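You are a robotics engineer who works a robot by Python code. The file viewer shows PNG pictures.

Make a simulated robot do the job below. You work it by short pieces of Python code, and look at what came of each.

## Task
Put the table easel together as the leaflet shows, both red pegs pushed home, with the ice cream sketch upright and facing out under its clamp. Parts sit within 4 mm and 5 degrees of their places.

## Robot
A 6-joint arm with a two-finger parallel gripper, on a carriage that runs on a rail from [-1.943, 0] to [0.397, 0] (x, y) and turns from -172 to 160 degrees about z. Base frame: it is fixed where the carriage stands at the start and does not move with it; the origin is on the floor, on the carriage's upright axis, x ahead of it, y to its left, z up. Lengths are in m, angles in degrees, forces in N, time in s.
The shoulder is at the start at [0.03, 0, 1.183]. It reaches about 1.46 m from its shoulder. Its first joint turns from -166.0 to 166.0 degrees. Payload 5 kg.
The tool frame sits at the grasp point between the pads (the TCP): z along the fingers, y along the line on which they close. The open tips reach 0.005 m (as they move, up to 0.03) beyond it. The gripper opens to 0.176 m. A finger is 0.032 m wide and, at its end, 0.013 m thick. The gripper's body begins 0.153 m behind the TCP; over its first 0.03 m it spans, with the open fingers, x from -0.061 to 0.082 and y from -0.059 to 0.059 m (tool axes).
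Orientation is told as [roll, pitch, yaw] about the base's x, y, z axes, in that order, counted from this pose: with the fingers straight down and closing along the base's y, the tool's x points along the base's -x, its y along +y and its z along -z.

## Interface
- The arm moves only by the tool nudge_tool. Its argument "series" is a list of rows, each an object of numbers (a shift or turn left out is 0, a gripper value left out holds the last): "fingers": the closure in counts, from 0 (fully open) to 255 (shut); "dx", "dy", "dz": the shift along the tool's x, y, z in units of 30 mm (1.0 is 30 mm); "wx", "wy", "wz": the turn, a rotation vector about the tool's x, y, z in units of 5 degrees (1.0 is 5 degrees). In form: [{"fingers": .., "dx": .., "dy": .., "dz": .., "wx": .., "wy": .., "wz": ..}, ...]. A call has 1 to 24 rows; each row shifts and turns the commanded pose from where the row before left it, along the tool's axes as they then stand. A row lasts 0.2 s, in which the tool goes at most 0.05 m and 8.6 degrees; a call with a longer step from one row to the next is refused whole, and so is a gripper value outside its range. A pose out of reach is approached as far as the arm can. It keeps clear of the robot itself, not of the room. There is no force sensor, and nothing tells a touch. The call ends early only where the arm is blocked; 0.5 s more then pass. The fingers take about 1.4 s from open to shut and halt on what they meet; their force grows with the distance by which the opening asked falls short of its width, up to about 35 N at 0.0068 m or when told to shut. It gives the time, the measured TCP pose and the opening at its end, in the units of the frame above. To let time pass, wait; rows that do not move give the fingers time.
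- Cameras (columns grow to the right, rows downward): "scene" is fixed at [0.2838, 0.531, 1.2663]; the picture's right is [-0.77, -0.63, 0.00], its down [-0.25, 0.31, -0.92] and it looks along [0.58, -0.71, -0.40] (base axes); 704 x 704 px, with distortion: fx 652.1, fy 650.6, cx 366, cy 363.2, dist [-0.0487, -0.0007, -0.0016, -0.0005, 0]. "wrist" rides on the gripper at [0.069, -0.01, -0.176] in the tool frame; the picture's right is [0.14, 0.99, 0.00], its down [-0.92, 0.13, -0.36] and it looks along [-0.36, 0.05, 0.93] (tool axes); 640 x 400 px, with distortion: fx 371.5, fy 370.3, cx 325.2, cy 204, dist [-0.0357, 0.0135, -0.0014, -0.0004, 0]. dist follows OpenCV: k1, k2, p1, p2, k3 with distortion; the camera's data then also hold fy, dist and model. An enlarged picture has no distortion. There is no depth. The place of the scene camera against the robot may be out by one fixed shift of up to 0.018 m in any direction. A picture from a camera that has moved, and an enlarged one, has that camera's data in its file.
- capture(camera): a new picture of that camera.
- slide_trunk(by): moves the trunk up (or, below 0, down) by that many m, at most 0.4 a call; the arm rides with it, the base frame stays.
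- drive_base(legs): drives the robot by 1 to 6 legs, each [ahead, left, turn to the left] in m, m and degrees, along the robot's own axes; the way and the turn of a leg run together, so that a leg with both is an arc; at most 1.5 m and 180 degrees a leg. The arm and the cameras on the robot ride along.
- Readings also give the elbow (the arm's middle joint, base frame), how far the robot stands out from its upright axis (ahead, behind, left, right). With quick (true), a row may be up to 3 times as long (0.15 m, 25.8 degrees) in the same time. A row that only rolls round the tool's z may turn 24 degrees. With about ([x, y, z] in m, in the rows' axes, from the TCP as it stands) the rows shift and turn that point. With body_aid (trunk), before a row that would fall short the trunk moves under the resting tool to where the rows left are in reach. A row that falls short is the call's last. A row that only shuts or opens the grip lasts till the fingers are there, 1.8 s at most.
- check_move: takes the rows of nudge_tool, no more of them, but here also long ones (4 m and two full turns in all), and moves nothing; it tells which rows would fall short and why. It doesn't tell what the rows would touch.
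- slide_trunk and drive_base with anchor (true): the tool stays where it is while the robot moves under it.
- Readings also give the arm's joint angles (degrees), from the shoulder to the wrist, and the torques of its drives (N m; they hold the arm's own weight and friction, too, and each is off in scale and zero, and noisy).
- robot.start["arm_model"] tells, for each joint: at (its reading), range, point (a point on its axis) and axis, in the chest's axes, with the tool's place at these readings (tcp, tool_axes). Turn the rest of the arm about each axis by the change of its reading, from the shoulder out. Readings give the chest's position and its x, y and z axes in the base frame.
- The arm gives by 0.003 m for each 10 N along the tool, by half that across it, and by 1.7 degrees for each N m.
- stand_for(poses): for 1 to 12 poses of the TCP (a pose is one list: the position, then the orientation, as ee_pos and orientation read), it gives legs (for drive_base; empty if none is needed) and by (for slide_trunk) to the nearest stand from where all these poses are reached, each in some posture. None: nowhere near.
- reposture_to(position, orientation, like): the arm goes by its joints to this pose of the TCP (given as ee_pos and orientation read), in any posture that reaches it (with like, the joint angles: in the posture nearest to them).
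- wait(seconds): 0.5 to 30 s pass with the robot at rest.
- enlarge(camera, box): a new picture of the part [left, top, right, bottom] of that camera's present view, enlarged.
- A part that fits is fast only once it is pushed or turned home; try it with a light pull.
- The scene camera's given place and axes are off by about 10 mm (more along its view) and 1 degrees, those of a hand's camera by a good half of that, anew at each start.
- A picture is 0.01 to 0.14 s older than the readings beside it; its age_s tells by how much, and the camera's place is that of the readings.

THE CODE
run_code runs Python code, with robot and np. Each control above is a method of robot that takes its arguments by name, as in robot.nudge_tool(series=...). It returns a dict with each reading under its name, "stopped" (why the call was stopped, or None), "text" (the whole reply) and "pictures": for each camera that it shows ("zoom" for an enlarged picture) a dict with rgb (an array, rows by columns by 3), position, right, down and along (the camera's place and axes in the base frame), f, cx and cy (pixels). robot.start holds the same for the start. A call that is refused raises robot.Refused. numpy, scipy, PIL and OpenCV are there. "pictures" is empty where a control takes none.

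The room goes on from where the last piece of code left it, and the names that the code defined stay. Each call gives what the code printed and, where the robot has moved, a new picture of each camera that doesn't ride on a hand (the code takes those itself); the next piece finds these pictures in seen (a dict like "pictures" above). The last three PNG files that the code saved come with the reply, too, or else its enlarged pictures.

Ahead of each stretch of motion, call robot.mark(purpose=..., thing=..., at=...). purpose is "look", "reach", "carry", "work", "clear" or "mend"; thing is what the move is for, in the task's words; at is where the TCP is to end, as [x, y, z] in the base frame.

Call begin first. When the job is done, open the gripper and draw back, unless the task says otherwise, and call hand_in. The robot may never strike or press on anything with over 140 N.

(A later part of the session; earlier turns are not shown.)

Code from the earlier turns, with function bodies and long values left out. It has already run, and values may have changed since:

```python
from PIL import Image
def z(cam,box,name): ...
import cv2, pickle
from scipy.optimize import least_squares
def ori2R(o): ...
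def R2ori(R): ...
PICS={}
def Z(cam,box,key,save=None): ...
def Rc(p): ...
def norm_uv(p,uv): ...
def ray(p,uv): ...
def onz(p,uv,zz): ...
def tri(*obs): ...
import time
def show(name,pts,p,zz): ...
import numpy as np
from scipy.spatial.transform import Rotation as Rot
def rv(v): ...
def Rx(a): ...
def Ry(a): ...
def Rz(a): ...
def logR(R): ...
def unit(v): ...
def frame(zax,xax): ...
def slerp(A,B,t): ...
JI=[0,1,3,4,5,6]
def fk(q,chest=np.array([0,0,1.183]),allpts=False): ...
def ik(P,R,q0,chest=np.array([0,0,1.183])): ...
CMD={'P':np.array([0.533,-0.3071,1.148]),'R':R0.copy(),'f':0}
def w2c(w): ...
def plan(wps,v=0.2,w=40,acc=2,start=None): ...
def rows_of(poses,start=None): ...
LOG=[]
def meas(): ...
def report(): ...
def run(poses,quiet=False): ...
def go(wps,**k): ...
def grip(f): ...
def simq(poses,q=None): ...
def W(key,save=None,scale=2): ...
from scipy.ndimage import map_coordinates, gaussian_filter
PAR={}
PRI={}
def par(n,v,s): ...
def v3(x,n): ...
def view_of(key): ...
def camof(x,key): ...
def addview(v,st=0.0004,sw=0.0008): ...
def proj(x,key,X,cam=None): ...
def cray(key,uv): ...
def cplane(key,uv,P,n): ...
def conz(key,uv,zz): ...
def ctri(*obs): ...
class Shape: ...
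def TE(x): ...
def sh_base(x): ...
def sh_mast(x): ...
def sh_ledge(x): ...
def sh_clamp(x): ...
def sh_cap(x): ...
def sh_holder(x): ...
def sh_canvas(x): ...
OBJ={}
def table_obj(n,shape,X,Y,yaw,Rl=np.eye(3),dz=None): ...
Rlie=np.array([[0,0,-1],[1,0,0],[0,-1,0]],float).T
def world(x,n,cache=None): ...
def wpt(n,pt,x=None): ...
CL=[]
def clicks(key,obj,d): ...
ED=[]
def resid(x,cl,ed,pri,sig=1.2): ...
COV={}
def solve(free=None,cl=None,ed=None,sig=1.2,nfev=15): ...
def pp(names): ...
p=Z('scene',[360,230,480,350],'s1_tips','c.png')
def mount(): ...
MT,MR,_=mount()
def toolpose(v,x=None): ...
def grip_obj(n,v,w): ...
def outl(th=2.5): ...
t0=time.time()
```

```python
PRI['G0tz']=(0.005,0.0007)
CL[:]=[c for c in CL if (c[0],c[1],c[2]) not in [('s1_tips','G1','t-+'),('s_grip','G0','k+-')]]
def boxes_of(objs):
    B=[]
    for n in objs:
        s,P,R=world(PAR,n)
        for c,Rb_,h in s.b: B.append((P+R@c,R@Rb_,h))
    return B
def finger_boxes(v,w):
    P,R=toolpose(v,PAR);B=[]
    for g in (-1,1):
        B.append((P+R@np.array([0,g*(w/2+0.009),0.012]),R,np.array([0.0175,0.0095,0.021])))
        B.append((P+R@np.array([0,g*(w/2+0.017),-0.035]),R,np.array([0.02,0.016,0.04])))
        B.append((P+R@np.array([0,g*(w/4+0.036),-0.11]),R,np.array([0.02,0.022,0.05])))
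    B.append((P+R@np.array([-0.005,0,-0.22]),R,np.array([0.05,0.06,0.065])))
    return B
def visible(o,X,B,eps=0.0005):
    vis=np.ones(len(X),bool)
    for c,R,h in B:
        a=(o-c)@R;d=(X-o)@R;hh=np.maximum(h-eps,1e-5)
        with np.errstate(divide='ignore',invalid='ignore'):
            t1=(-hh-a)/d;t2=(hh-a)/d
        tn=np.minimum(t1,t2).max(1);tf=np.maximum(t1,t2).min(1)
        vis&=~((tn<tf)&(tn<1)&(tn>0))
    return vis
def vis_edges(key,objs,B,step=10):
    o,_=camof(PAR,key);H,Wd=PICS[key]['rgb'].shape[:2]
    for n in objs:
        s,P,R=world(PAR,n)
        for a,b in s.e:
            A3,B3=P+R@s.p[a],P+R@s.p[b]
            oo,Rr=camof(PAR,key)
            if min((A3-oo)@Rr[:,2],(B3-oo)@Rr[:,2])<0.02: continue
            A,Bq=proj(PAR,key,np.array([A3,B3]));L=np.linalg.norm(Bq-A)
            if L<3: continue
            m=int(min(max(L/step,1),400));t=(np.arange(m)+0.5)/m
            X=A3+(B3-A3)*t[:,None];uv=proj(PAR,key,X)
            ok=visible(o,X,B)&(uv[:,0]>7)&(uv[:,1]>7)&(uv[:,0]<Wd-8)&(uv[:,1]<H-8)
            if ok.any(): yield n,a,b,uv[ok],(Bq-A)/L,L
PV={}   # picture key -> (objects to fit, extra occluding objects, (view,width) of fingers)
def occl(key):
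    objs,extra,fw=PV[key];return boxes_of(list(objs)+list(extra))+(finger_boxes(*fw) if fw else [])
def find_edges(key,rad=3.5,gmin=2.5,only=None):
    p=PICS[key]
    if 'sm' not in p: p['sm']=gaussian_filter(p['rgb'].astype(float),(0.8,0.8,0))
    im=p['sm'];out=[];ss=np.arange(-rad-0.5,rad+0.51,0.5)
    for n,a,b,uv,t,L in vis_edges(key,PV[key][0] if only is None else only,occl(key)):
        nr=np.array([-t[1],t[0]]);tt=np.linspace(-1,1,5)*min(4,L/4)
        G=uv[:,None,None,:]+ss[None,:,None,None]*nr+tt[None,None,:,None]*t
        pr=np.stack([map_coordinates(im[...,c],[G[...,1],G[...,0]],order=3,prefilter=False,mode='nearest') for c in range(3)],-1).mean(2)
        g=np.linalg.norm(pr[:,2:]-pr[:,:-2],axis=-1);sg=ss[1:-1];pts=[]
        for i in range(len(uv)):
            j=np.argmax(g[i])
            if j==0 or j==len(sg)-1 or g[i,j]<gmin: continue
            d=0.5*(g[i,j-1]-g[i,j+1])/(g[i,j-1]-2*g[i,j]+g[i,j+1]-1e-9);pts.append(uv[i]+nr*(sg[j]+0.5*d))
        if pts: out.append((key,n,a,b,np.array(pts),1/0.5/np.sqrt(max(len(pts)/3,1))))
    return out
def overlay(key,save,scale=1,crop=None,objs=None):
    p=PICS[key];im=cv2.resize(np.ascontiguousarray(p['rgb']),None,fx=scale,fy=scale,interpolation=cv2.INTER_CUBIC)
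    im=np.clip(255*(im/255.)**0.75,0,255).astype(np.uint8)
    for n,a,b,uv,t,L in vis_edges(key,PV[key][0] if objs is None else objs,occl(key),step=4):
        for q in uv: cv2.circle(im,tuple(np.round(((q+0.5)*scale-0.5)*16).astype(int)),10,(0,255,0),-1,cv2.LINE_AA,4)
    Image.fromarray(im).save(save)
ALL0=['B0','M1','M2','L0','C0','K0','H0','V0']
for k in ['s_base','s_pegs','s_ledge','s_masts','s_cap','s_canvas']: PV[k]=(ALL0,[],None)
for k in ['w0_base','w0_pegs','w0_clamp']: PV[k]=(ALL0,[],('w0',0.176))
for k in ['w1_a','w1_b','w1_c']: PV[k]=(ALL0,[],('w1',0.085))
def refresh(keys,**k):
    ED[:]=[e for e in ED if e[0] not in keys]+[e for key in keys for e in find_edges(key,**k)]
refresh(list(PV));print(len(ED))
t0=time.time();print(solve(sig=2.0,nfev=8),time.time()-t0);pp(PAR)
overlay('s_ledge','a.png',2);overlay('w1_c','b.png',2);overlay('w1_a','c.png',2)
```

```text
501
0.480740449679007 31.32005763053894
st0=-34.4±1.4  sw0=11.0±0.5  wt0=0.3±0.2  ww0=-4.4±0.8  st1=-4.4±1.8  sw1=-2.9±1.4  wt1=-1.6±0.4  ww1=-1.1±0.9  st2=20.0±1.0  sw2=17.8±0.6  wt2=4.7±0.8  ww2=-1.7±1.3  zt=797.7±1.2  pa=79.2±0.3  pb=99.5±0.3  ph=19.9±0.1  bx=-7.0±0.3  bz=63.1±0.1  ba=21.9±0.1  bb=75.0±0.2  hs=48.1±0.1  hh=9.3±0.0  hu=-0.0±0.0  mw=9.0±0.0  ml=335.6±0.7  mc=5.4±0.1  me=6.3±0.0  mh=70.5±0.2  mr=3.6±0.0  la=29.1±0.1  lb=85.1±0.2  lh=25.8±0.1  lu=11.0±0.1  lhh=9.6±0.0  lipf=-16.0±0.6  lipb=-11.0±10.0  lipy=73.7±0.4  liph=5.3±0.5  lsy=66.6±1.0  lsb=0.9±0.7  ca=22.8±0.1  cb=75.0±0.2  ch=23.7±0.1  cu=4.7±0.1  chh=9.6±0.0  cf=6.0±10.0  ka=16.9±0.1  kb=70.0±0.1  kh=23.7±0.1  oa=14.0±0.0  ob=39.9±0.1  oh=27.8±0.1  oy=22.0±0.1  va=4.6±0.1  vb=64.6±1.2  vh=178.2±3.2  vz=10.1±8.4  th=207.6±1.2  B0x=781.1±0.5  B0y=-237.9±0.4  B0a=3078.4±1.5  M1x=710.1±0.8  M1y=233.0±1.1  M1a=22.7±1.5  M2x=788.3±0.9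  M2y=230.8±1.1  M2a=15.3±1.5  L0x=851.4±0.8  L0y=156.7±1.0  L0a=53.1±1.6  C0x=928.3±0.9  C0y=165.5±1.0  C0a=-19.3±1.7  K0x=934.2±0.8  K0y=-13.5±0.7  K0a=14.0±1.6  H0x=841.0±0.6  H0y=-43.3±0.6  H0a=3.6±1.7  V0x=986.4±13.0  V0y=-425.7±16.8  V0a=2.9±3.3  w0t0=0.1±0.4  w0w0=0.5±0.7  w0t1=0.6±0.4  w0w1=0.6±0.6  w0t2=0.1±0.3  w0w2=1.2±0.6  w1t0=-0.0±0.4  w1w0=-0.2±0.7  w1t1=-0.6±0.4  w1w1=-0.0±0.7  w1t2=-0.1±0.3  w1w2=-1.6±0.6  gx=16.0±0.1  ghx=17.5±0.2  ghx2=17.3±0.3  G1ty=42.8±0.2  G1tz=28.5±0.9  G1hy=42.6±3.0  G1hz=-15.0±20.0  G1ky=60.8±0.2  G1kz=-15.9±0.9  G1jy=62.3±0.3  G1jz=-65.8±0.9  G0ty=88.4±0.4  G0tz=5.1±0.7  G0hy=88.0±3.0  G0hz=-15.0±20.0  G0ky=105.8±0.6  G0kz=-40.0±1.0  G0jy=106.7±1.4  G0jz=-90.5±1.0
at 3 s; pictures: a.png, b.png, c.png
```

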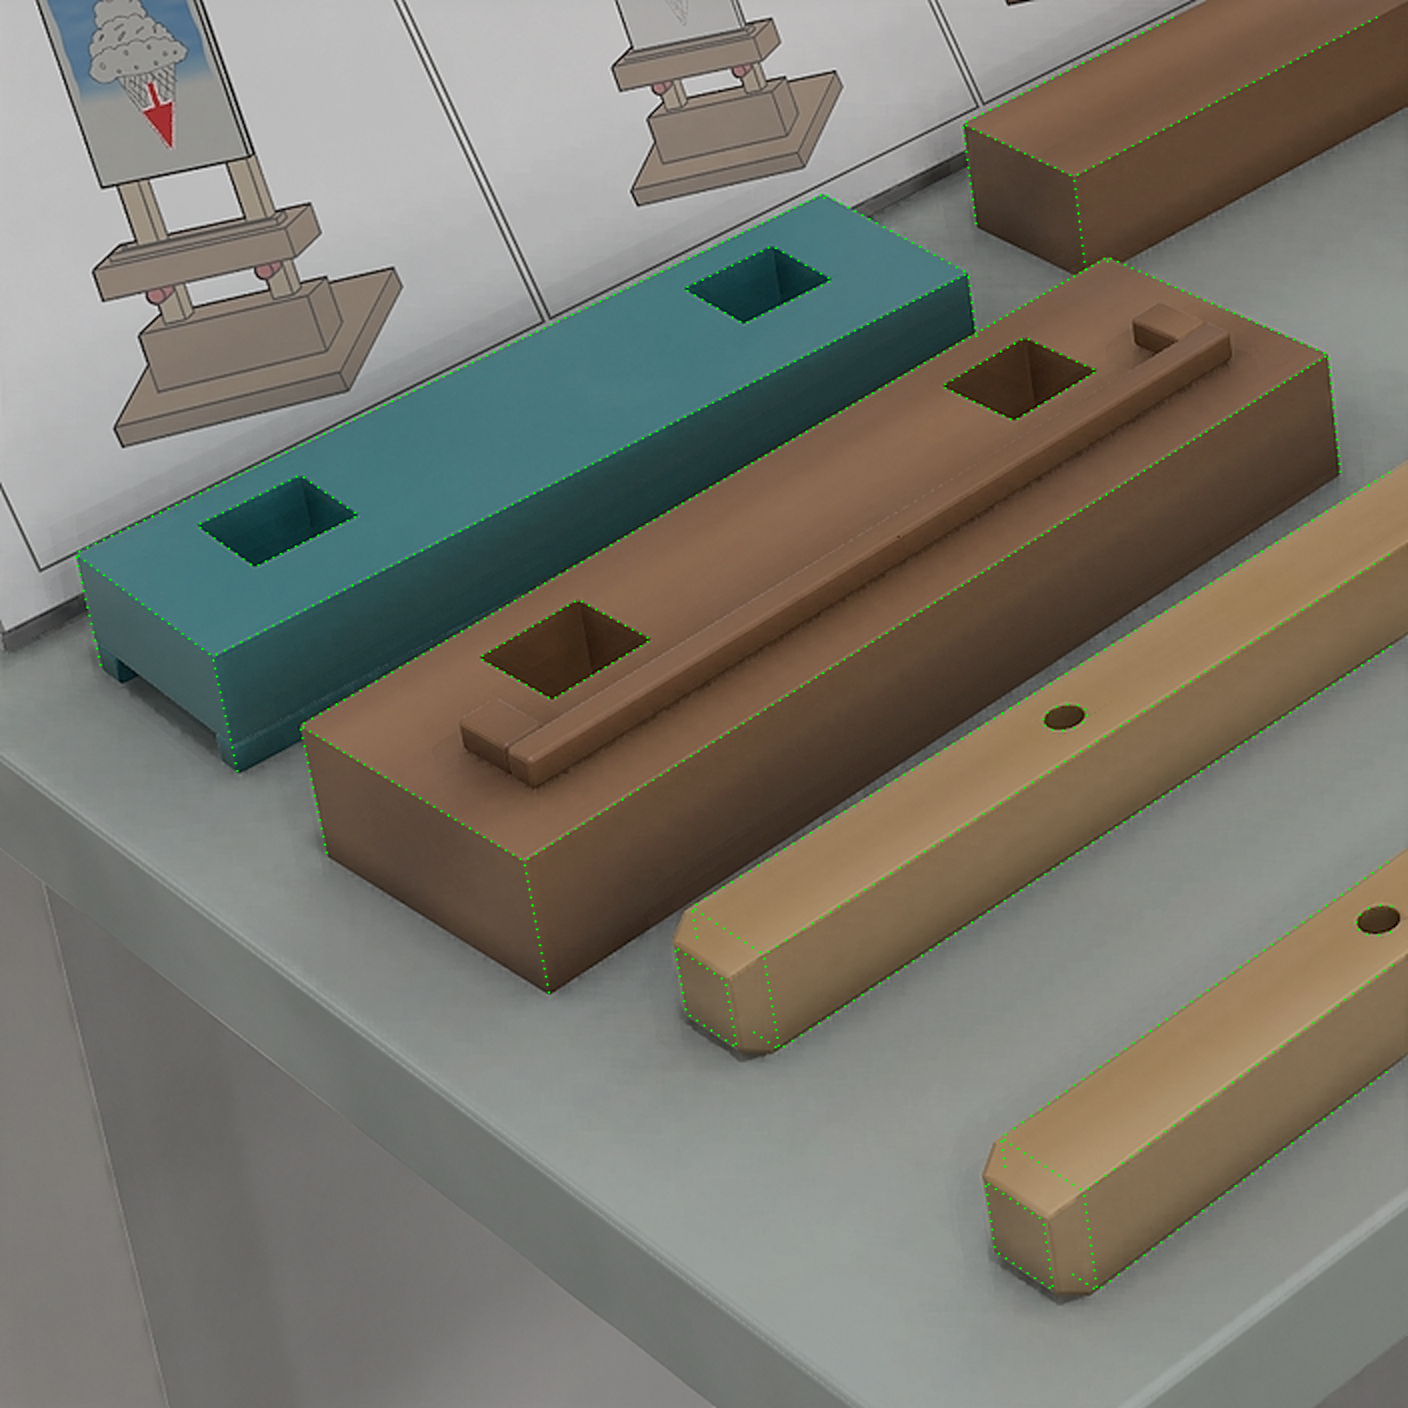

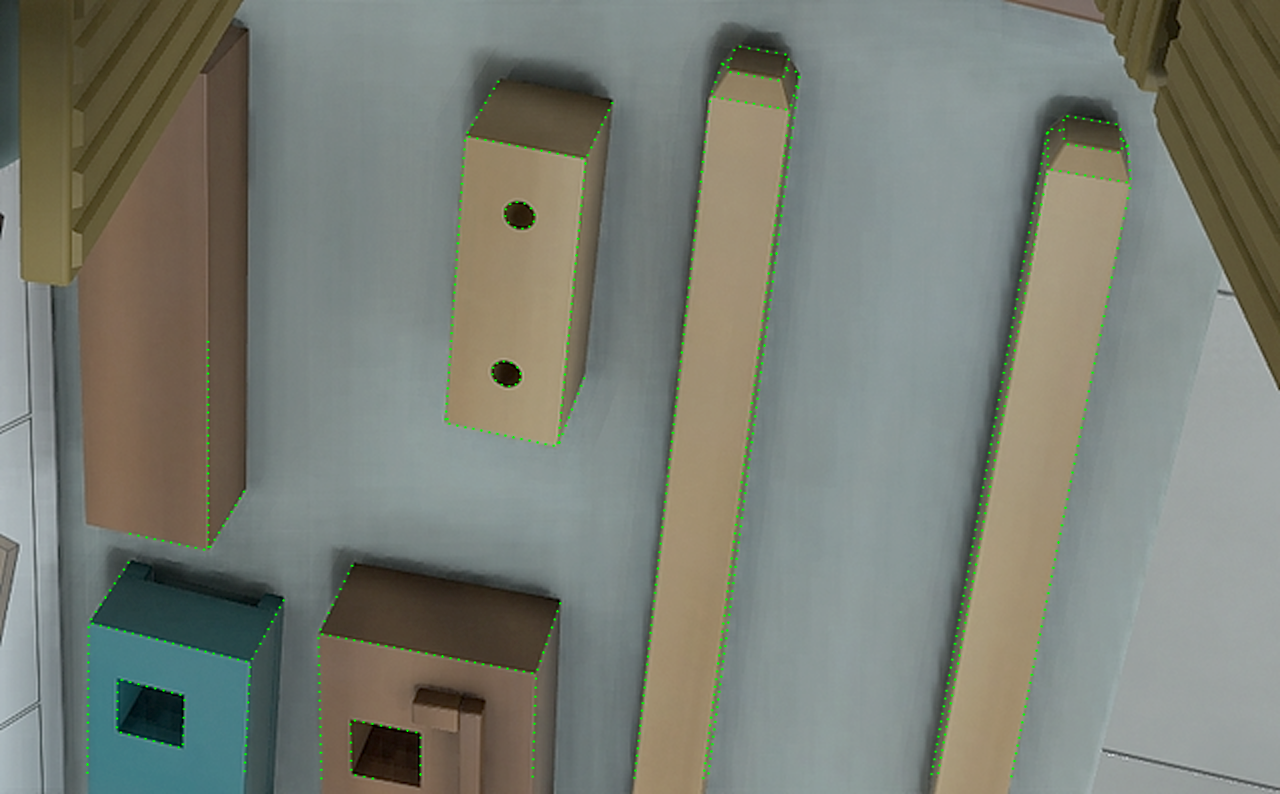

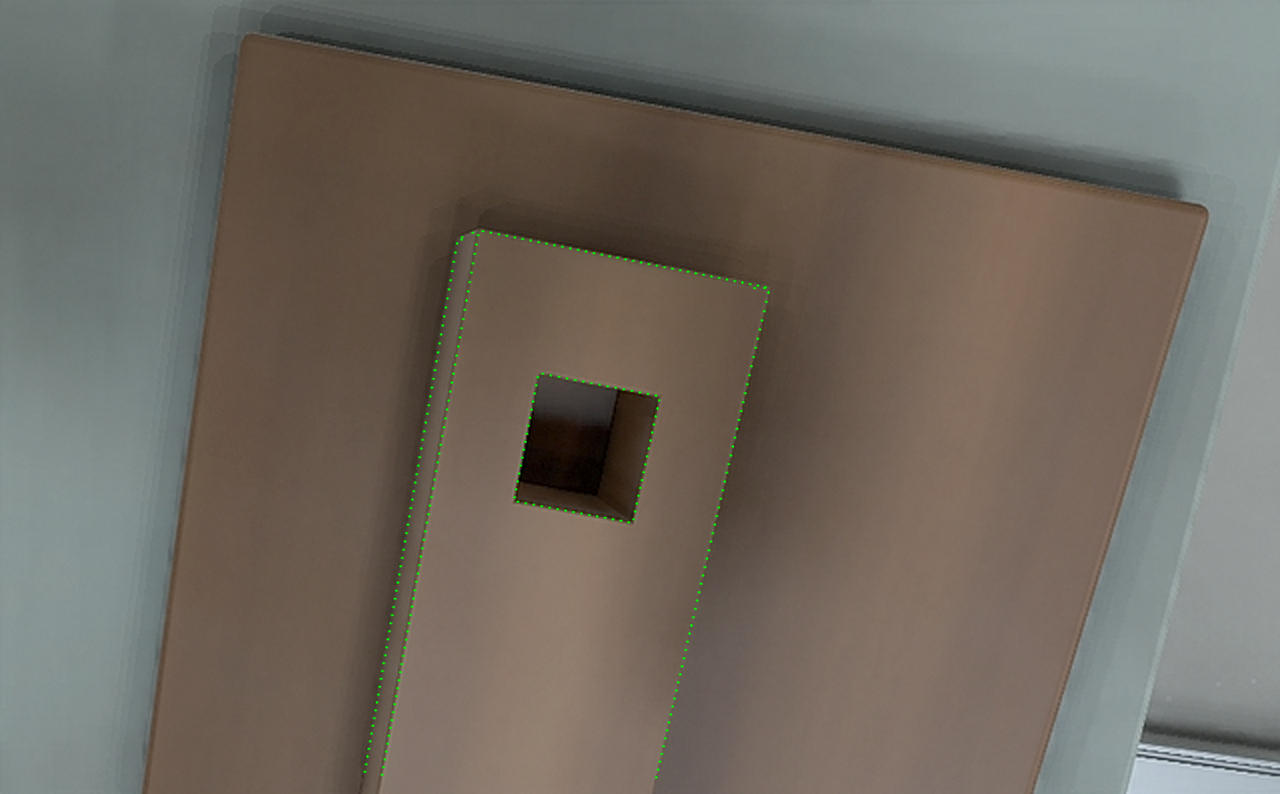

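```python
zt=PAR['zt']
for k,uv in {'table near+y corner':(208,638),'table near -y corner':(605,336),'table far +y':(0,468),'leaflet bl':(71,514),'leaflet br':(302,400)}.items(): print(k,conz('s0',uv,zt))
print('edge',conz('w1_a',(640,85),zt),conz('w1_a',(570,360),zt))
print('peg1',ctri(('s_pegs',(376,201)),('w0_pegs',(116,247))),ctri(('s_pegs',(378,312)),('w0_pegs',(107,189))))
print('peg2',ctri(('s_pegs',(266,170)),('w0_pegs',(107,320))),ctri(('s_pegs',(271,280)),('w0_pegs',(98,259))))
print('disc pin',ctri(('s_base',(646,136)),('w0',(377/2,537/2))), conz('w0',(462/2,520/2),zt+0.02))
print('leaflet top r',ctri(('s0',(232,237)),('w1',(0,205))))
print('leaflet br',ctri(('s_pegs',(214,247)),('w0_pegs',(88,310))))
print('canvas',conz('s_canvas',(171,626),zt+0.005),conz('w0',(513/2,724/2),zt+0.005),conz('w0',(370/2,708/2),zt+0.005),ctri(('s_canvas',(171,626)),('w0',(513/2,724/2))),ctri(('s_canvas',(385,522)),('w0',(370/2,708/2))))
def Eframe(b='B0'):
    s,P,R=world(PAR,b);T=TE(PAR);return P+R@T[0],R@T[1]
Pe,Re=Eframe();print(Pe,Re)
c=wpt('B0','h++-')
for d in (0.03,0.035,0.04,0.045): print(d,proj(PAR,'w1_a',c-Re[:,2]*d)*2+0.5)
# postures for mast and peg insertion
for back in (0,0.1,0.2):
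  ch=np.array([-back,0,1.183])
  for az in (0,10):
    for y in (-0.24,-0.34):
      out=[]
      for pitch,P in ((47,[0.79,y,0.98]),(40,[0.79,y,0.98]),(47,[0.8,y,1.05])):
        R=Rz(az)@frame([np.cos(np.radians(pitch)),0,-np.sin(np.radians(pitch))],[0,0,-1])
        q,e=ik(np.array(P),R,[31,38,0,124,134,31,-162],ch);out.append(np.round(q[JI]))
      print(back,az,y,*out)
```

```text
table near+y corner [0.675  0.2614 0.7977]
table near -y corner [ 0.6763 -0.7873  0.7977]
table far +y [1.1646 0.2507 0.7977]
leaflet bl [0.9764 0.2417 0.7977]
leaflet br [ 0.9742 -0.1767  0.7977]
edge [ 0.6823 -0.341   0.7977] [ 0.6823 -0.2493  0.7977]
peg1 (array([ 0.8972, -0.1763,  0.8385]), [0.1, 0.1]) (array([ 0.8979, -0.1759,  0.7982]), [0.1, 0.1])
peg2 (array([ 0.9421, -0.1722,  0.8386]), [0.0, 0.0]) (array([ 0.9427, -0.1722,  0.7979]), [0.2, 0.2])
disc pin (array([ 0.7827, -0.48  ,  0.8388]), [0.3, 0.3]) [ 0.7719 -0.4215  0.8177]
leaflet top r (array([ 1.0433, -0.1611,  1.022 ]), [62.9, 62.9])
leaflet br (array([ 0.9707, -0.173 ,  0.8027]), [1.3, 1.3])
canvas [ 0.9889 -0.37    0.8027] [ 0.9884 -0.3694  0.8027] [ 0.9891 -0.4987  0.8027] (array([ 0.9883, -0.3693,  0.803 ]), [0.1, 0.1]) (array([ 0.9878, -0.4983,  0.8036]), [0.3, 0.3])
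[ 0.7881 -0.2384  0.8608] [[-0.9766 -0.0631 -0.2057]
 [ 0.0618 -0.998   0.013 ]
 [-0.2061  0.      0.9785]]
0.03 [[605.9659 502.6163]]
0.035 [[602.024  499.6338]]
0.04 [[598.1917 496.7343]]
0.045 [[594.4644 493.9142]]
0 0 -0.24 [  24.   38.  129.  147.   31. -169.] [  25.   40.  132.  151.   43. -175.] [  24.   31.  127.  138.   24. -159.]
0 0 -0.34 [  33.   39.  123.  131.   29. -160.] [  34.   41.  126.  138.   40. -169.] [  32.   34.  121.  120.   25. -147.]
0 10 -0.24 [  28.   38.  126.  128.   32. -162.] [  29.   40.  129.  134.   42. -170.] [  27.   32.  124.  117.   27. -149.]
0 10 -0.34 [  35.   40.  120.  112.   32. -152.] [  37.   42.  122.  121.   41. -162.] [  35.   35.  118.  101.   29. -138.]
0.1 0 -0.24 [  21.   41.  117.  143.   24. -161.] [  22.   43.  121.  150.   35. -169.] [  20.   36.  115.  130.   18. -147.]
0.1 0 -0.34 [  28.   43.  112.  125.   23. -149.] [  29.   44.  115.  137.   33. -161.] [  28.   38.  109.  110.   20. -132.]
0.1 10 -0.24 [  24.   42.  115.  121.   26. -150.] [  25.   43.  118.  131.   36. -162.] [  23.   37.  112.  107.   23. -135.]
0.1 10 -0.34 [  31.   44.  108.  105.   27. -139.] [  32.   45.  112.  117.   35. -153.] [  30.   39.  106.   92.   26. -124.]
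0.2 0 -0.24 [  18.   45.  104.  132.   17. -146.] [  19.   46.  108.  147.   27. -162.] [  18.   41.  102.  110.   13. -124.]
0.2 0 -0.34 [  25.   47.   99.  110.   18. -130.] [  26.   48.  103.  131.   26. -151.] [  25.   43.   96.   90.   16. -109.]
0.2 10 -0.24 [  21.   46.  102.  108.   21. -132.] [  22.   47.  105.  125.   30. -151.] [  21.   42.   99.   91.   20. -114.]
0.2 10 -0.34 [  27.   49.   96.   92.   24. -121.] [  28.   49.   99.  110.   31. -140.] [  27.   45.   93.   78.   25. -106.]
at 3 s; pictures: none, as the robot has not moved
```

```python
Pe,Re=Eframe('B0');u,v,n=Re.T
Rg=frame(-n,v);Pg=Pe+n*0.004
robot.mark(purpose='reach',thing='easel base',at=Pg.tolist())
r=go([dict(P=Pg+n*0.06,R=Rg,f=w2c(0.07)),dict(P=Pg,v=0.1,f=w2c(0.066))])
p=W('w2','a.png');addview('w2')
Z('wrist',[200,0,500,190],'w2_a');Z('wrist',[200,200,500,390],'w2_b','b.png')
Z('scene',[330,310,500,470],'s2_a','c.png');
```

```text
t 5.4 ee [ 0.7872 -0.2392  0.8656] ori [-11.6, 0.1, 86.3] grip 0.0667 stopped None
  meas-cmd mm [-0.1 -0.9  0.9] deg [-0.08  0.3  -0.08] q [18.8, 45.9, 0.0, 110.3, 13.5, 12.9, -117.9] tau [2.56, -85.91, 0.14, -7.86, 0.59, -1.18, 0.72] chest [-0.0, 0.0005, 1.1831]
at 5 s; pictures: scene, a.png, b.png, c.png
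```

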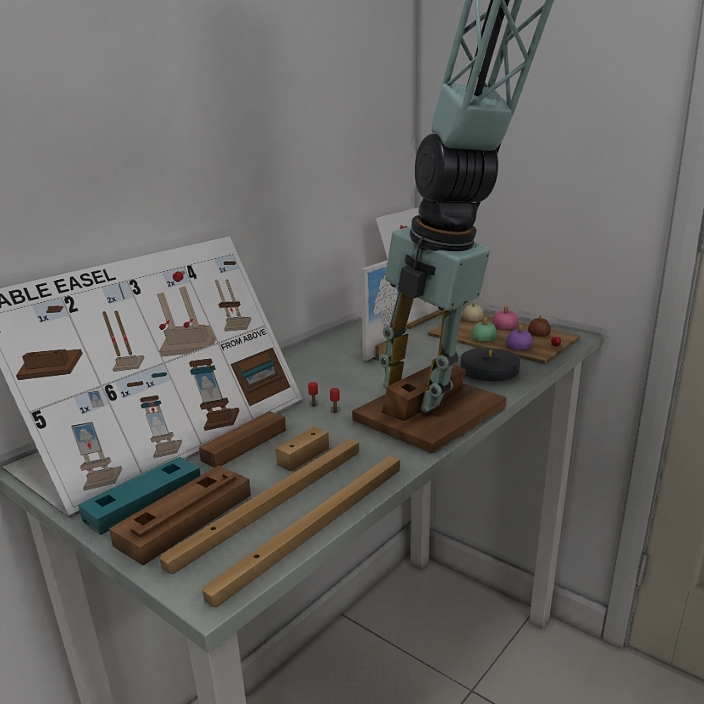

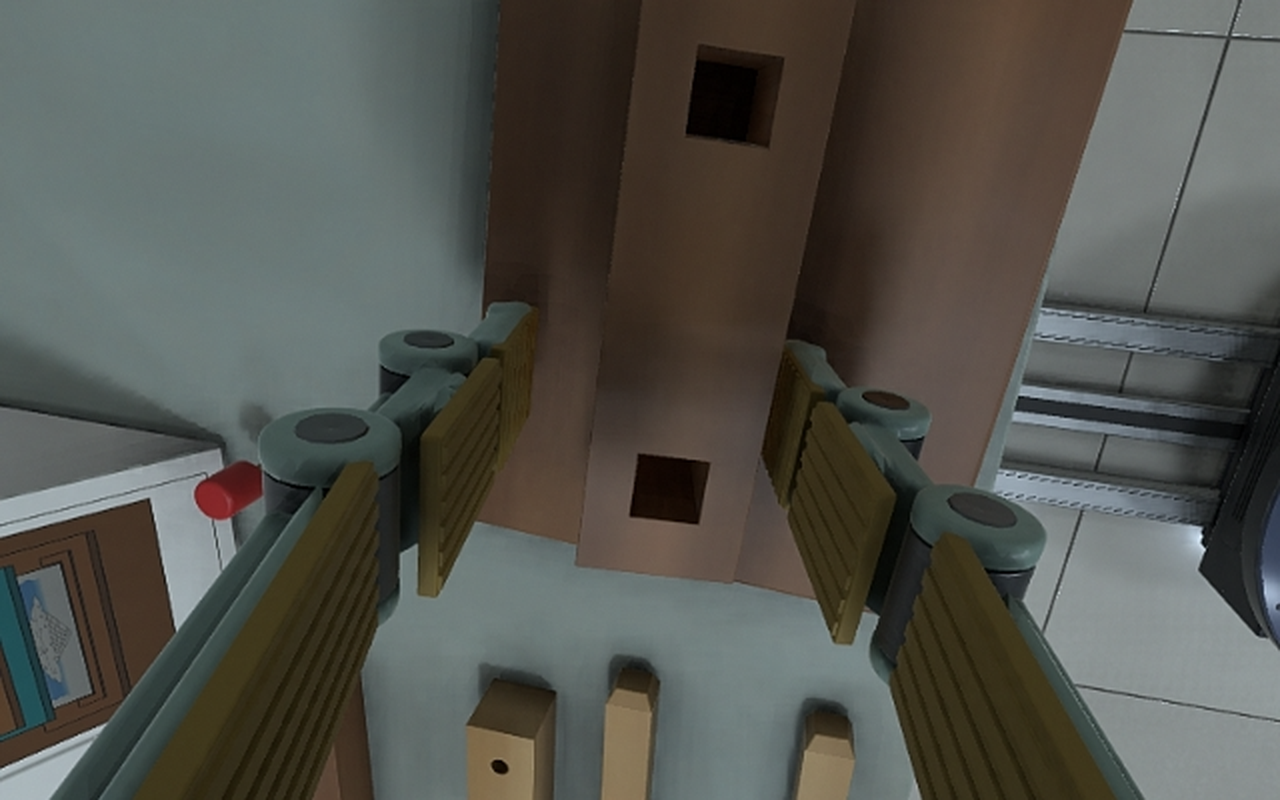

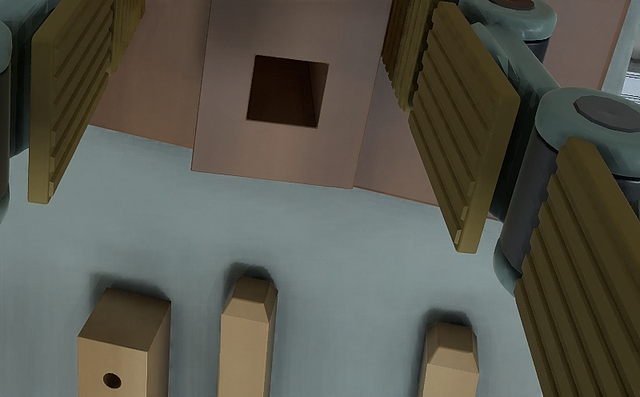

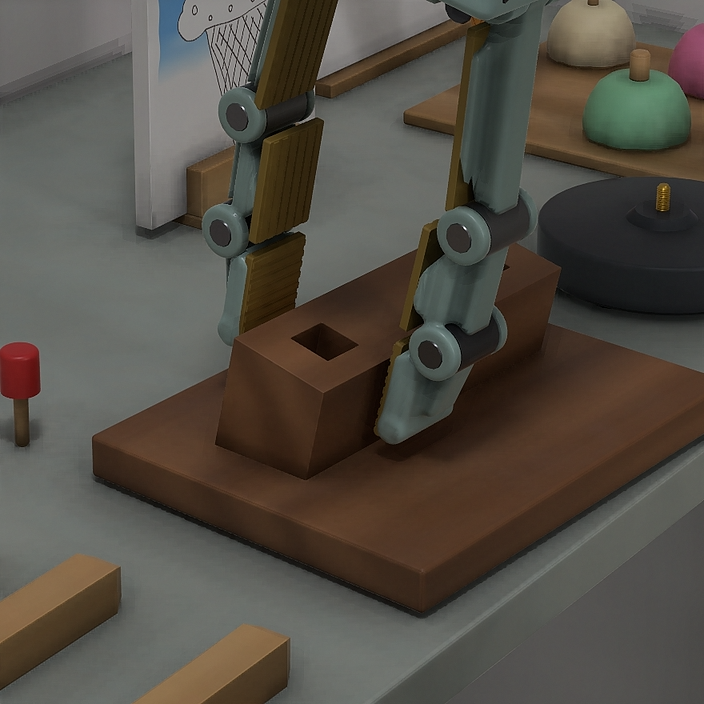

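```python
print('plate corners now',conz('s2_a',(92,436),zt+0.02),conz('s2_a',(423,570),zt+0.02))
print('before',wpt('B0','p--+'),wpt('B0','p+-+'))
print('hole',ctri(('s2_a',(327,361)),('w2_b',(318,128))),ctri(('s2_a',(322,323)),('w2_b',(255,55))),wpt('B0','h-+-'),wpt('B0','h--+'))
Z('scene',[0,200,640,640],'s2_all','a.png')
a=PICS['s0']['rgb'].astype(int);b=seen['scene']['rgb'].astype(int)
d=np.clip(np.abs(a-b).sum(2)*3,0,255).astype(np.uint8)
Image.fromarray(d).resize((1056,1056)).save('b.png')
print(LOG[-1][4]['text'])
```

```text
plate corners now [ 0.8542 -0.1688  0.8177] [ 0.6966 -0.1603  0.8177]
before [ 0.8664 -0.1436  0.8176] [ 0.7084 -0.1336  0.8176]
hole (array([ 0.771 , -0.2062,  0.8592]), [0.1, 0.1]) (array([ 0.7881, -0.2261,  0.8629]), [0.6, 0.6]) [ 0.7826 -0.1805  0.8589] [ 0.7997 -0.2003  0.8627]
time_s: 5.4
ee_pos: [0.7872, -0.2392, 0.8656]
orientation: [-11.6, 0.1, 86.3]
grip_width: 0.0667
joint angles: [18.8, 45.9, 0.0, 110.3, 13.5, 12.9, -117.9]
joint torques: [2.56, -85.91, 0.14, -7.86, 0.59, -1.18, 0.72]
elbow: [0.5043, -0.1602, 1.6042]
joints allow a turn about the tool's z of: [290.0, -50.0]
trunk travel left (down, up): [-0.15, 0.2]
robot x, y, heading: [0.0021, -0.0018, -0.0]
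stands out: [0.845, 2.173, 0.355, 0.326]
chest position: [-0.0, 0.0005, 1.1831]
chest axes: [[1.0, 0.0, 0.0], [0.0, 1.0, 0.0], [0.0, 0.0, 1.0]]
at 5 s; pictures: a.png, b.png
```

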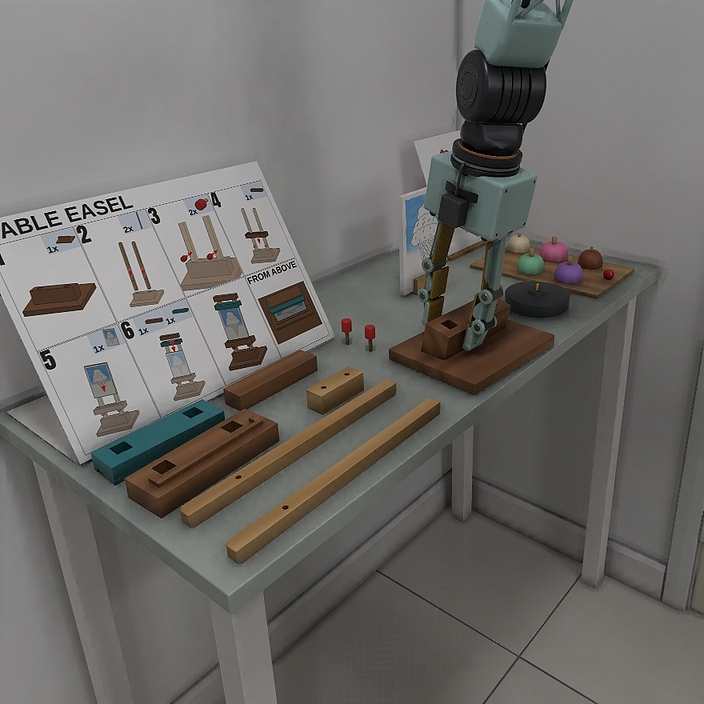

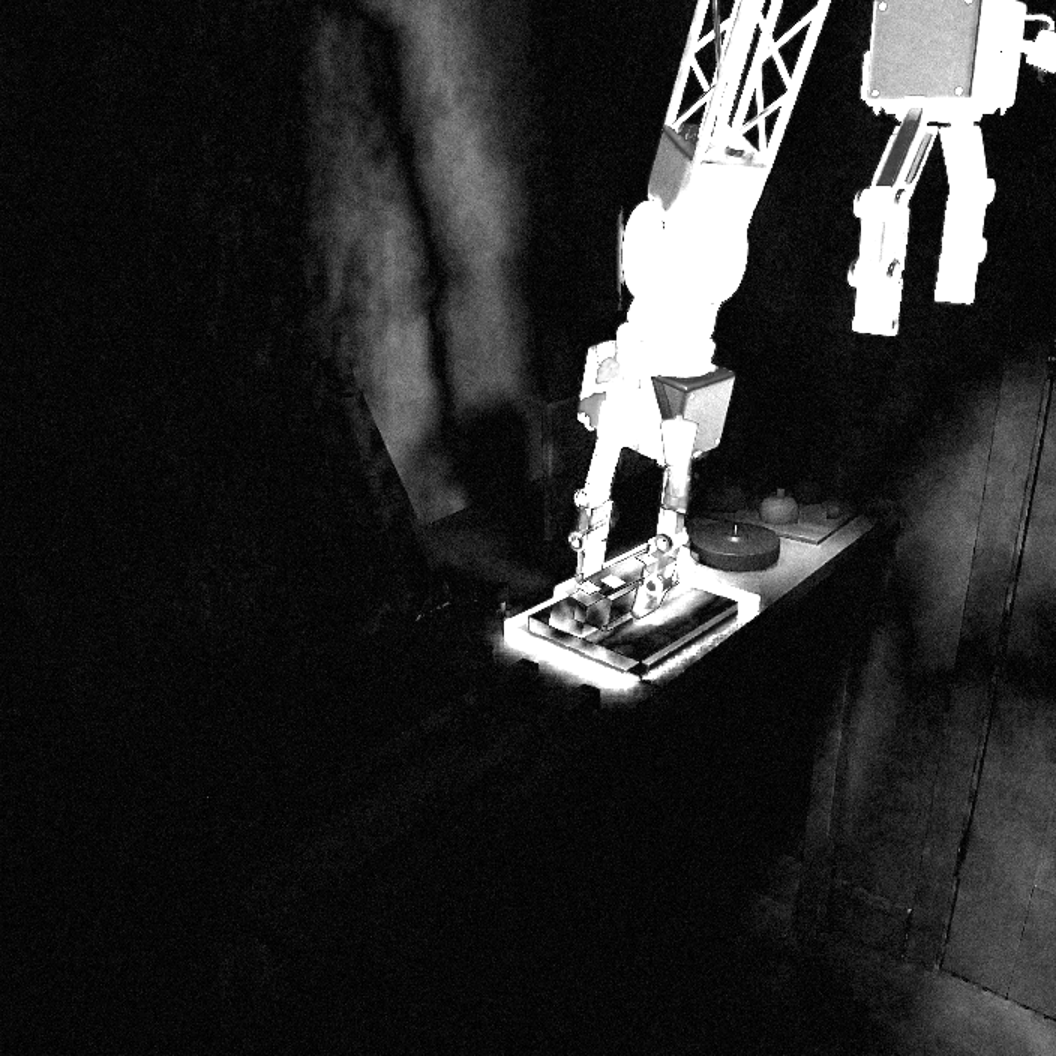

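```python
table_obj('B1',sh_base,PAR['B0x']-0.0118,PAR['B0y']-0.0258,np.degrees(PAR['B0a']))
clicks('w2_b','B1',{'h--+':(255,55),'h-++':(329,63),'h-+-':(318,128),'h---':(247,120),'b--+':(191,170),'b+-+':(353,188)})
clicks('w2','B1',{'h+-+':(698/2-.25,44/2-.25),'h+++':(784/2-.25,55/2-.25),'h++-':(769/2-.25,148/2-.25),'h+--':(686/2-.25,135/2-.25)})
clicks('s2_a','B1',{'h-+-':(327,361),'h--+':(322,323),'b--+':(234,340),'b+-+':(324,391),'f+-':(306,478),'f--':(216,444)})
grip_obj('G2','w2',0.0667)
clicks('s2_a','G2',{'k--':(220,231),'j--':(237,116),'k-+':(429,354),'j-+':(457,237)})
clicks('w2','G2',{'k+-':(428/2-.25,340/2-.25),'j+-':(331/2-.25,428/2-.25),'k++':(886/2-.25,400/2-.25),'j++':(982/2-.25,510/2-.25)})
def sub(objs): return dict(cl=[c for c in CL if c[1] in objs],ed=[e for e in ED if e[1] in objs])
def vnames(v): return [f'{v}{a}{i}' for a in 'tw' for i in range(3)]
print(solve(['B1x','B1y','B1a','G2ky','G2kz','G2jy','G2jz'],**sub(['B1','G2'])))
O2=['B1','M1','M2','H0']
PV['w2_a']=(O2,[],('w2',0.066));PV['w2_b']=(O2,[],('w2',0.066));PV['s2_a']=(O2,[],('w2',0.066))
refresh(['w2_a','w2_b','s2_a'])
print(solve(sig=2.0,nfev=6));pp([k for k in PAR if k[:2] in('st','sw','wt','ww','zt','B1','w0','w1','w2','G2')]);outl(3)
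Pe,Re=Eframe('B1');u,v,n=Re.T
Rg=frame(-n,v);Pg=Pe+n*0.004;print(Pg,Pg-CMD['P'])
robot.mark(purpose='mend',thing='easel base',at=Pg.tolist())
r=go([dict(P=Pg,R=Rg)],v=0.06,acc=1)
robot.mark(purpose='reach',thing='easel base',at=Pg.tolist())
r=grip(255)
robot.mark(purpose='carry',thing='easel base',at=[0.768,-0.29,0.865])
r=go([dict(P=Pg+[0.002,-0.004,0.035])],v=0.08,acc=1)
p=W('w3','a.png');addview('w3')
Z('scene',[330,310,520,480],'s3_a','c.png');
```

```text
0.8649392628119494
0.5113415745524474
st0=-33.7±1.3  sw0=11.4±0.4  wt0=0.4±0.2  ww0=-4.7±0.7  st1=-4.7±1.4  sw1=-2.8±1.3  wt1=-1.6±0.4  ww1=-1.1±0.8  st2=19.8±1.0  sw2=17.9±0.6  wt2=4.8±0.8  ww2=-1.9±1.2  zt=798.4±1.0  w0t0=0.2±0.4  w0w0=0.4±0.6  w0t1=0.7±0.3  w0w1=0.7±0.6  w0t2=0.1±0.3  w0w2=1.2±0.5  w1t0=0.0±0.3  w1w0=-0.1±0.6  w1t1=-0.5±0.3  w1w1=-0.1±0.6  w1t2=0.2±0.3  w1w2=-1.6±0.5  w2t0=-0.2±0.3  w2w0=-0.0±0.6  w2t1=-0.3±0.3  w2w1=0.1±0.7  w2t2=-0.3±0.3  w2w2=-0.2±0.6  B1x=769.7±0.4  B1y=-264.1±0.3  B1a=3078.7±1.4  G2ty=33.3±0.5  G2tz=20.0±15.0  G2hy=33.3±3.0  G2hz=-15.0±20.0  G2ky=51.4±0.5  G2kz=-15.8±1.1  G2jy=52.5±0.4  G2jz=-65.5±1.0
s_ledge C0 b--+ [-2.5 -1.9]
s_ledge C0 b+-+ [-4.7 -0.5]
s_ledge C0 b-+- [3.7 1. ]
s_masts M1 m--+ [ 3.6 -0.7]
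s_masts M2 m--+ [ 3.7 -0.6]
s_ledge M2 m--- [ 1.2 -4.1]
s_ledge M1 m-+- [ 2.9 -2.6]
s_grip G0 t+- [-3.4 -0.3]
s_grip G0 j+- [0.9 3.1]
w0 G0 t-+ [-1.9  2.6]
[ 0.7759 -0.2645  0.8653] [-0.0114 -0.0262  0.0006]
t 6.6 ee [ 0.7752 -0.2646  0.8645] ori [-11.6, 0.0, 86.3] grip 0.0667 stopped None
  meas-cmd mm [-0.7 -0.1 -0.8] deg [ 0.02  0.28 -0.09] q [21.1, 45.8, 0.0, 110.6, 16.0, 13.0, -122.7] tau [3.07, -84.44, -0.16, -8.83, 0.72, -1.29, 0.78] chest [-0.0, 0.0006, 1.1831]
t 8.0 ee [ 0.776  -0.2645  0.8648] ori [-11.9, 0.0, 86.3] grip 0.0438 stopped None
  meas-cmd mm [ 0.1  0.  -0.5] deg [-0.   -0.02 -0.09] q [21.1, 45.7, 0.0, 110.8, 16.2, 12.6, -122.9] tau [2.73, -84.36, 2.3, -10.02, 1.26, -1.17, 0.27] chest [-0.0, 0.0007, 1.1831]
t 9.2 ee [ 0.7776 -0.2696  0.8992] ori [-11.8, 0.0, 86.5] grip 0.0438 stopped None
  meas-cmd mm [-0.3 -1.1 -1.1] deg [0.01 0.08 0.11] q [21.3, 43.2, 0.0, 110.0, 13.1, 15.8, -119.9] tau [3.91, -90.53, 0.5, -11.47, 0.77, -1.3, 0.61] chest [0.0003, 0.0005, 1.1831]
at 9 s; pictures: scene, a.png, c.png
```

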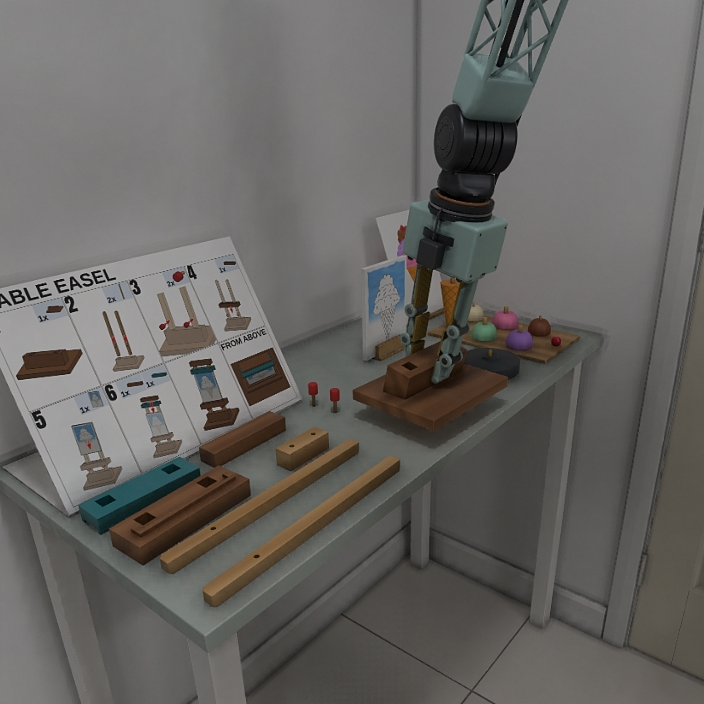

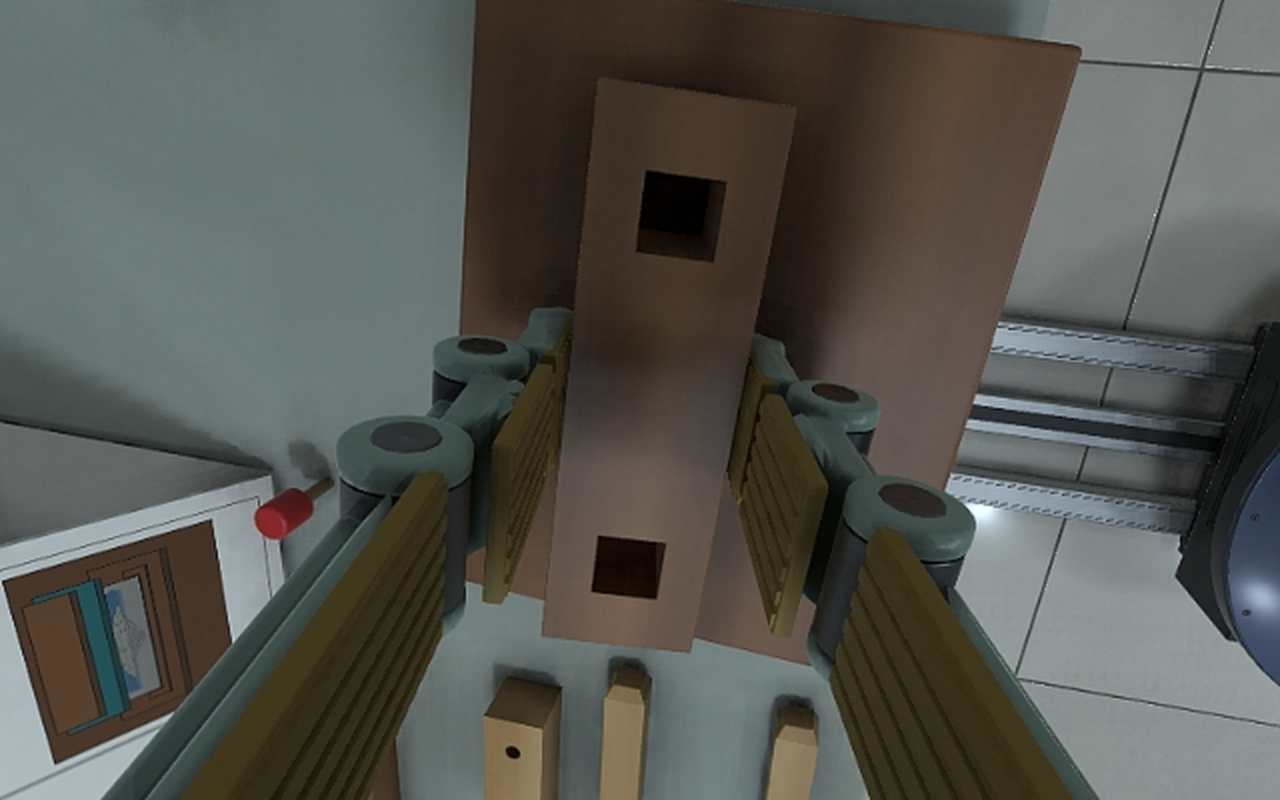

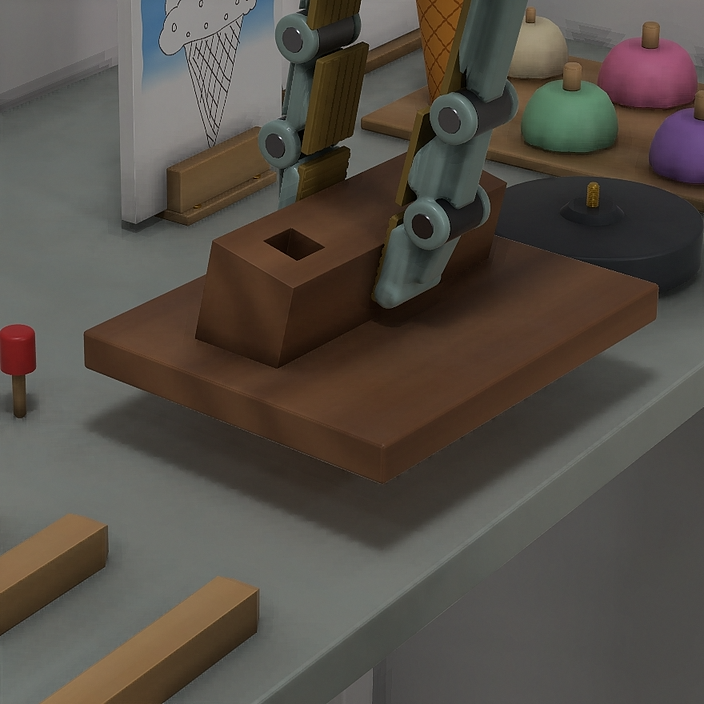

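```python
def fr(pitch,az=0,roll=0): return Rz(az)@frame([np.cos(np.radians(pitch)),0,-np.sin(np.radians(pitch))],[-np.sin(np.radians(pitch)),0,-np.cos(np.radians(pitch))])@Rz(roll)
for dz in (0,-0.1,-0.14):
  ch=np.array([0,0,1.183+dz])
  for az in (0,5):
    for y in (-0.244,-0.34):
      out=[]
      for pitch,P in ((42,[0.77,y,0.97]),(47,[0.77,y,0.97]),(52,[0.77,y,0.97]),(47,[0.78,y,1.04])):
        q,e=ik(np.array(P),fr(pitch,az),[31,38,0,124,134,31,-162],ch);out.append(np.round(q[JI]))
      q,e=ik(np.array([0.72,y,0.9]),fr(12,az,-90),[40,68,0,132,141,96,-100],ch);out.append(np.round(q[JI]))
      print(dz,az,y,*out)
  q,e=ik(np.array([0.835,0.157,0.81]),fr(75,3),[-10,45,0,110,0,20,10],ch);print('ledge',np.round(q[JI]),e)
  q,e=ik(np.array([0.993,-0.434,0.98]),fr(90,0,90),[24,60,0,50,0,70,60],ch);print('canvas',np.round(q[JI]),e)
  q,e=ik(np.array([0.83,-0.29,1.21]),fr(102,0,90),[24,60,0,50,0,70,60],ch);print('cap',np.round(q[JI]),e)
print(fr(12,0,-90))
```

```text
0 0 -0.244 [  26.   40.  134.  150.   42. -175.] [  25.   38.  131.  148.   33. -172.] [  25.   37.  129.  143.   25. -166.] [  25.   32.  129.  140.   27. -162.] [ 34.  66. 141. 146. 100.  75.]
0 0 -0.34 [  35.   41.  127.  138.   39. -169.] [  34.   40.  125.  133.   31. -164.] [  32.   39.  123.  126.   24. -155.] [  33.   34.  123.  123.   26. -151.] [ 43.  64. 134. 138.  91.  78.]
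0 5 -0.244 [  28.   40.  132.  142.   42. -173.] [  27.   38.  130.  139.   34. -169.] [  26.   37.  127.  133.   26. -162.] [  27.   32.  128.  129.   28. -157.] [ 37.  65. 139. 139.  96.  74.]
0 5 -0.34 [  36.   41.  126.  129.   39. -166.] [  35.   40.  124.  124.   32. -160.] [  34.   39.  121.  116.   25. -150.] [  34.   34.  122.  113.   28. -147.] [ 45.  63. 132. 131.  88.  78.]
ledge [-12.  51. 109. -24.   6.  33.] 4.612969711811156e-08
canvas [24. 63. 47.  0. 69. 66.] 5.160673175768201e-11
cap [18. 41. 68. -4. 82. 72.] 1.1359598254375982e-09
-0.1 0 -0.244 [  26.   30.  132.  142.   32. -165.] [  25.   28.  129.  135.   25. -157.] [  25.   28.  126.  122.   18. -143.] [  25.   23.  126.  118.   19. -138.] [ 34.  54. 145. 147.  94.  79.]
-0.1 0 -0.34 [  35.   32.  126.  127.   32. -156.] [  34.   31.  124.  117.   25. -146.] [  32.   30.  121.  102.   20. -129.] [  33.   26.  120.  100.   22. -126.] [ 43.  53. 138. 138.  86.  82.]
-0.1 5 -0.244 [  28.   30.  131.  132.   33. -161.] [  27.   29.  128.  124.   26. -152.] [  26.   28.  125.  111.   20. -138.] [  27.   24.  125.  107.   22. -133.] [ 37.  54. 143. 139.  91.  79.]
-0.1 5 -0.34 [  36.   32.  125.  117.   33. -152.] [  35.   31.  122.  108.   27. -141.] [  34.   31.  119.   94.   23. -126.] [  34.   27.  119.   92.   26. -123.] [ 45.  53. 136. 131.  83.  83.]
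ledge [-12.  43. 109. -10.  13.  19.] 9.08671604657317e-08
canvas [24. 60. 42.  0. 78. 66.] 2.9357271526824734e-08
cap [18. 39. 59. -4. 93. 72.] 3.149256743532497e-08
-0.14 0 -0.244 [  26.   26.  131.  137.   29. -159.] [  25.   25.  128.  127.   21. -148.] [  25.   25.  125.  108.   16. -129.] [  25.   20.  124.  104.   17. -123.] [ 34.  49. 146. 147.  91.  81.]
-0.14 0 -0.34 [  35.   28.  125.  120.   29. -149.] [  34.   28.  122.  108.   23. -136.] [  32.   27.  119.   90.   19. -116.] [  33.   23.  118.   89.   22. -114.] [ 43.  48. 139. 138.  84.  85.]
-0.14 5 -0.244 [  28.   26.  130.  126.   30. -154.] [  27.   26.  127.  116.   24. -142.] [  26.   25.  124.   98.   19. -124.] [  27.   21.  123.   95.   21. -120.] [ 37.  49. 144. 139.  88.  81.]
-0.14 5 -0.34 [  36.   29.  123.  111.   32. -144.] [  35.   28.  121.   99.   26. -132.] [  34.   28.  118.   83.   23. -115.] [  34.   24.  117.   83.   26. -113.] [ 45.  48. 137. 130.  81.  86.]
ledge [-12.  40. 109.  -8.  16.  17.] 7.508463312452374e-09
canvas [24. 60. 38.  0. 82. 66.] 9.565030551955465e-07
cap [18. 39. 54. -4. 98. 71.] 1.6682718573516353e-07
[[-0.     -0.2079  0.9781]
 [-1.      0.      0.    ]
 [-0.     -0.9781 -0.2079]]
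at 9 s; pictures: none, as the robot has not moved
```

```python
yaw0=np.degrees(PAR['B1a']);dy=4-yaw0
c0=np.array([PAR['B1x'],PAR['B1y'],PAR['zt']]);off=Pg-c0
c1=np.array([0.777,-0.292,PAR['zt']])
wps=[]
for t in np.linspace(0,1,7)[1:]:
    c=np.array([0.773,-0.268-0.016*t,PAR['zt']+0.035]);Rr=Rz(dy*t)
    wps.append(dict(P=c+Rr@off,R=Rr@Rg,r=0.02))
Pend=c1+Rz(dy)@off
wps.append(dict(P=Pend+[0,0,0.008],v=0.07,r=0.004));wps.append(dict(P=Pend+[0,0,-0.0005],v=0.03))
ps=plan(wps,v=0.1,w=42);Q=simq(ps)
robot.mark(purpose='carry',thing='easel base',at=Pend.tolist())
r=run(ps)
p=W('w4','a.png');addview('w4')
Z('scene',[330,310,520,480],'s4_a','c.png');
```

```text
26 rows; end q [20. 53.  0. 91. -6. 48. 71.] min [  16.   43.    0.   91.  -24.   15. -115.] max [ 21.  53.   0. 110.  11.  49.  71.] max step [ 1.  1.  0.  1.  7.  2. 15.]
t 15.3 ee [ 0.7703 -0.2917  0.865 ] ori [-11.8, 0.1, -85.8] grip 0.0438 stopped None
  meas-cmd mm [-0.5  0.7  0.2] deg [ 0.11 -0.08  0.2 ] q [19.6, 52.5, 0.0, 91.1, -6.3, 47.5, 71.0] tau [2.37, -98.97, -0.17, -13.47, 0.37, 0.01, 0.82] chest [0.0001, 0.0006, 1.1831]
at 15 s; pictures: scene, a.png, c.png
```

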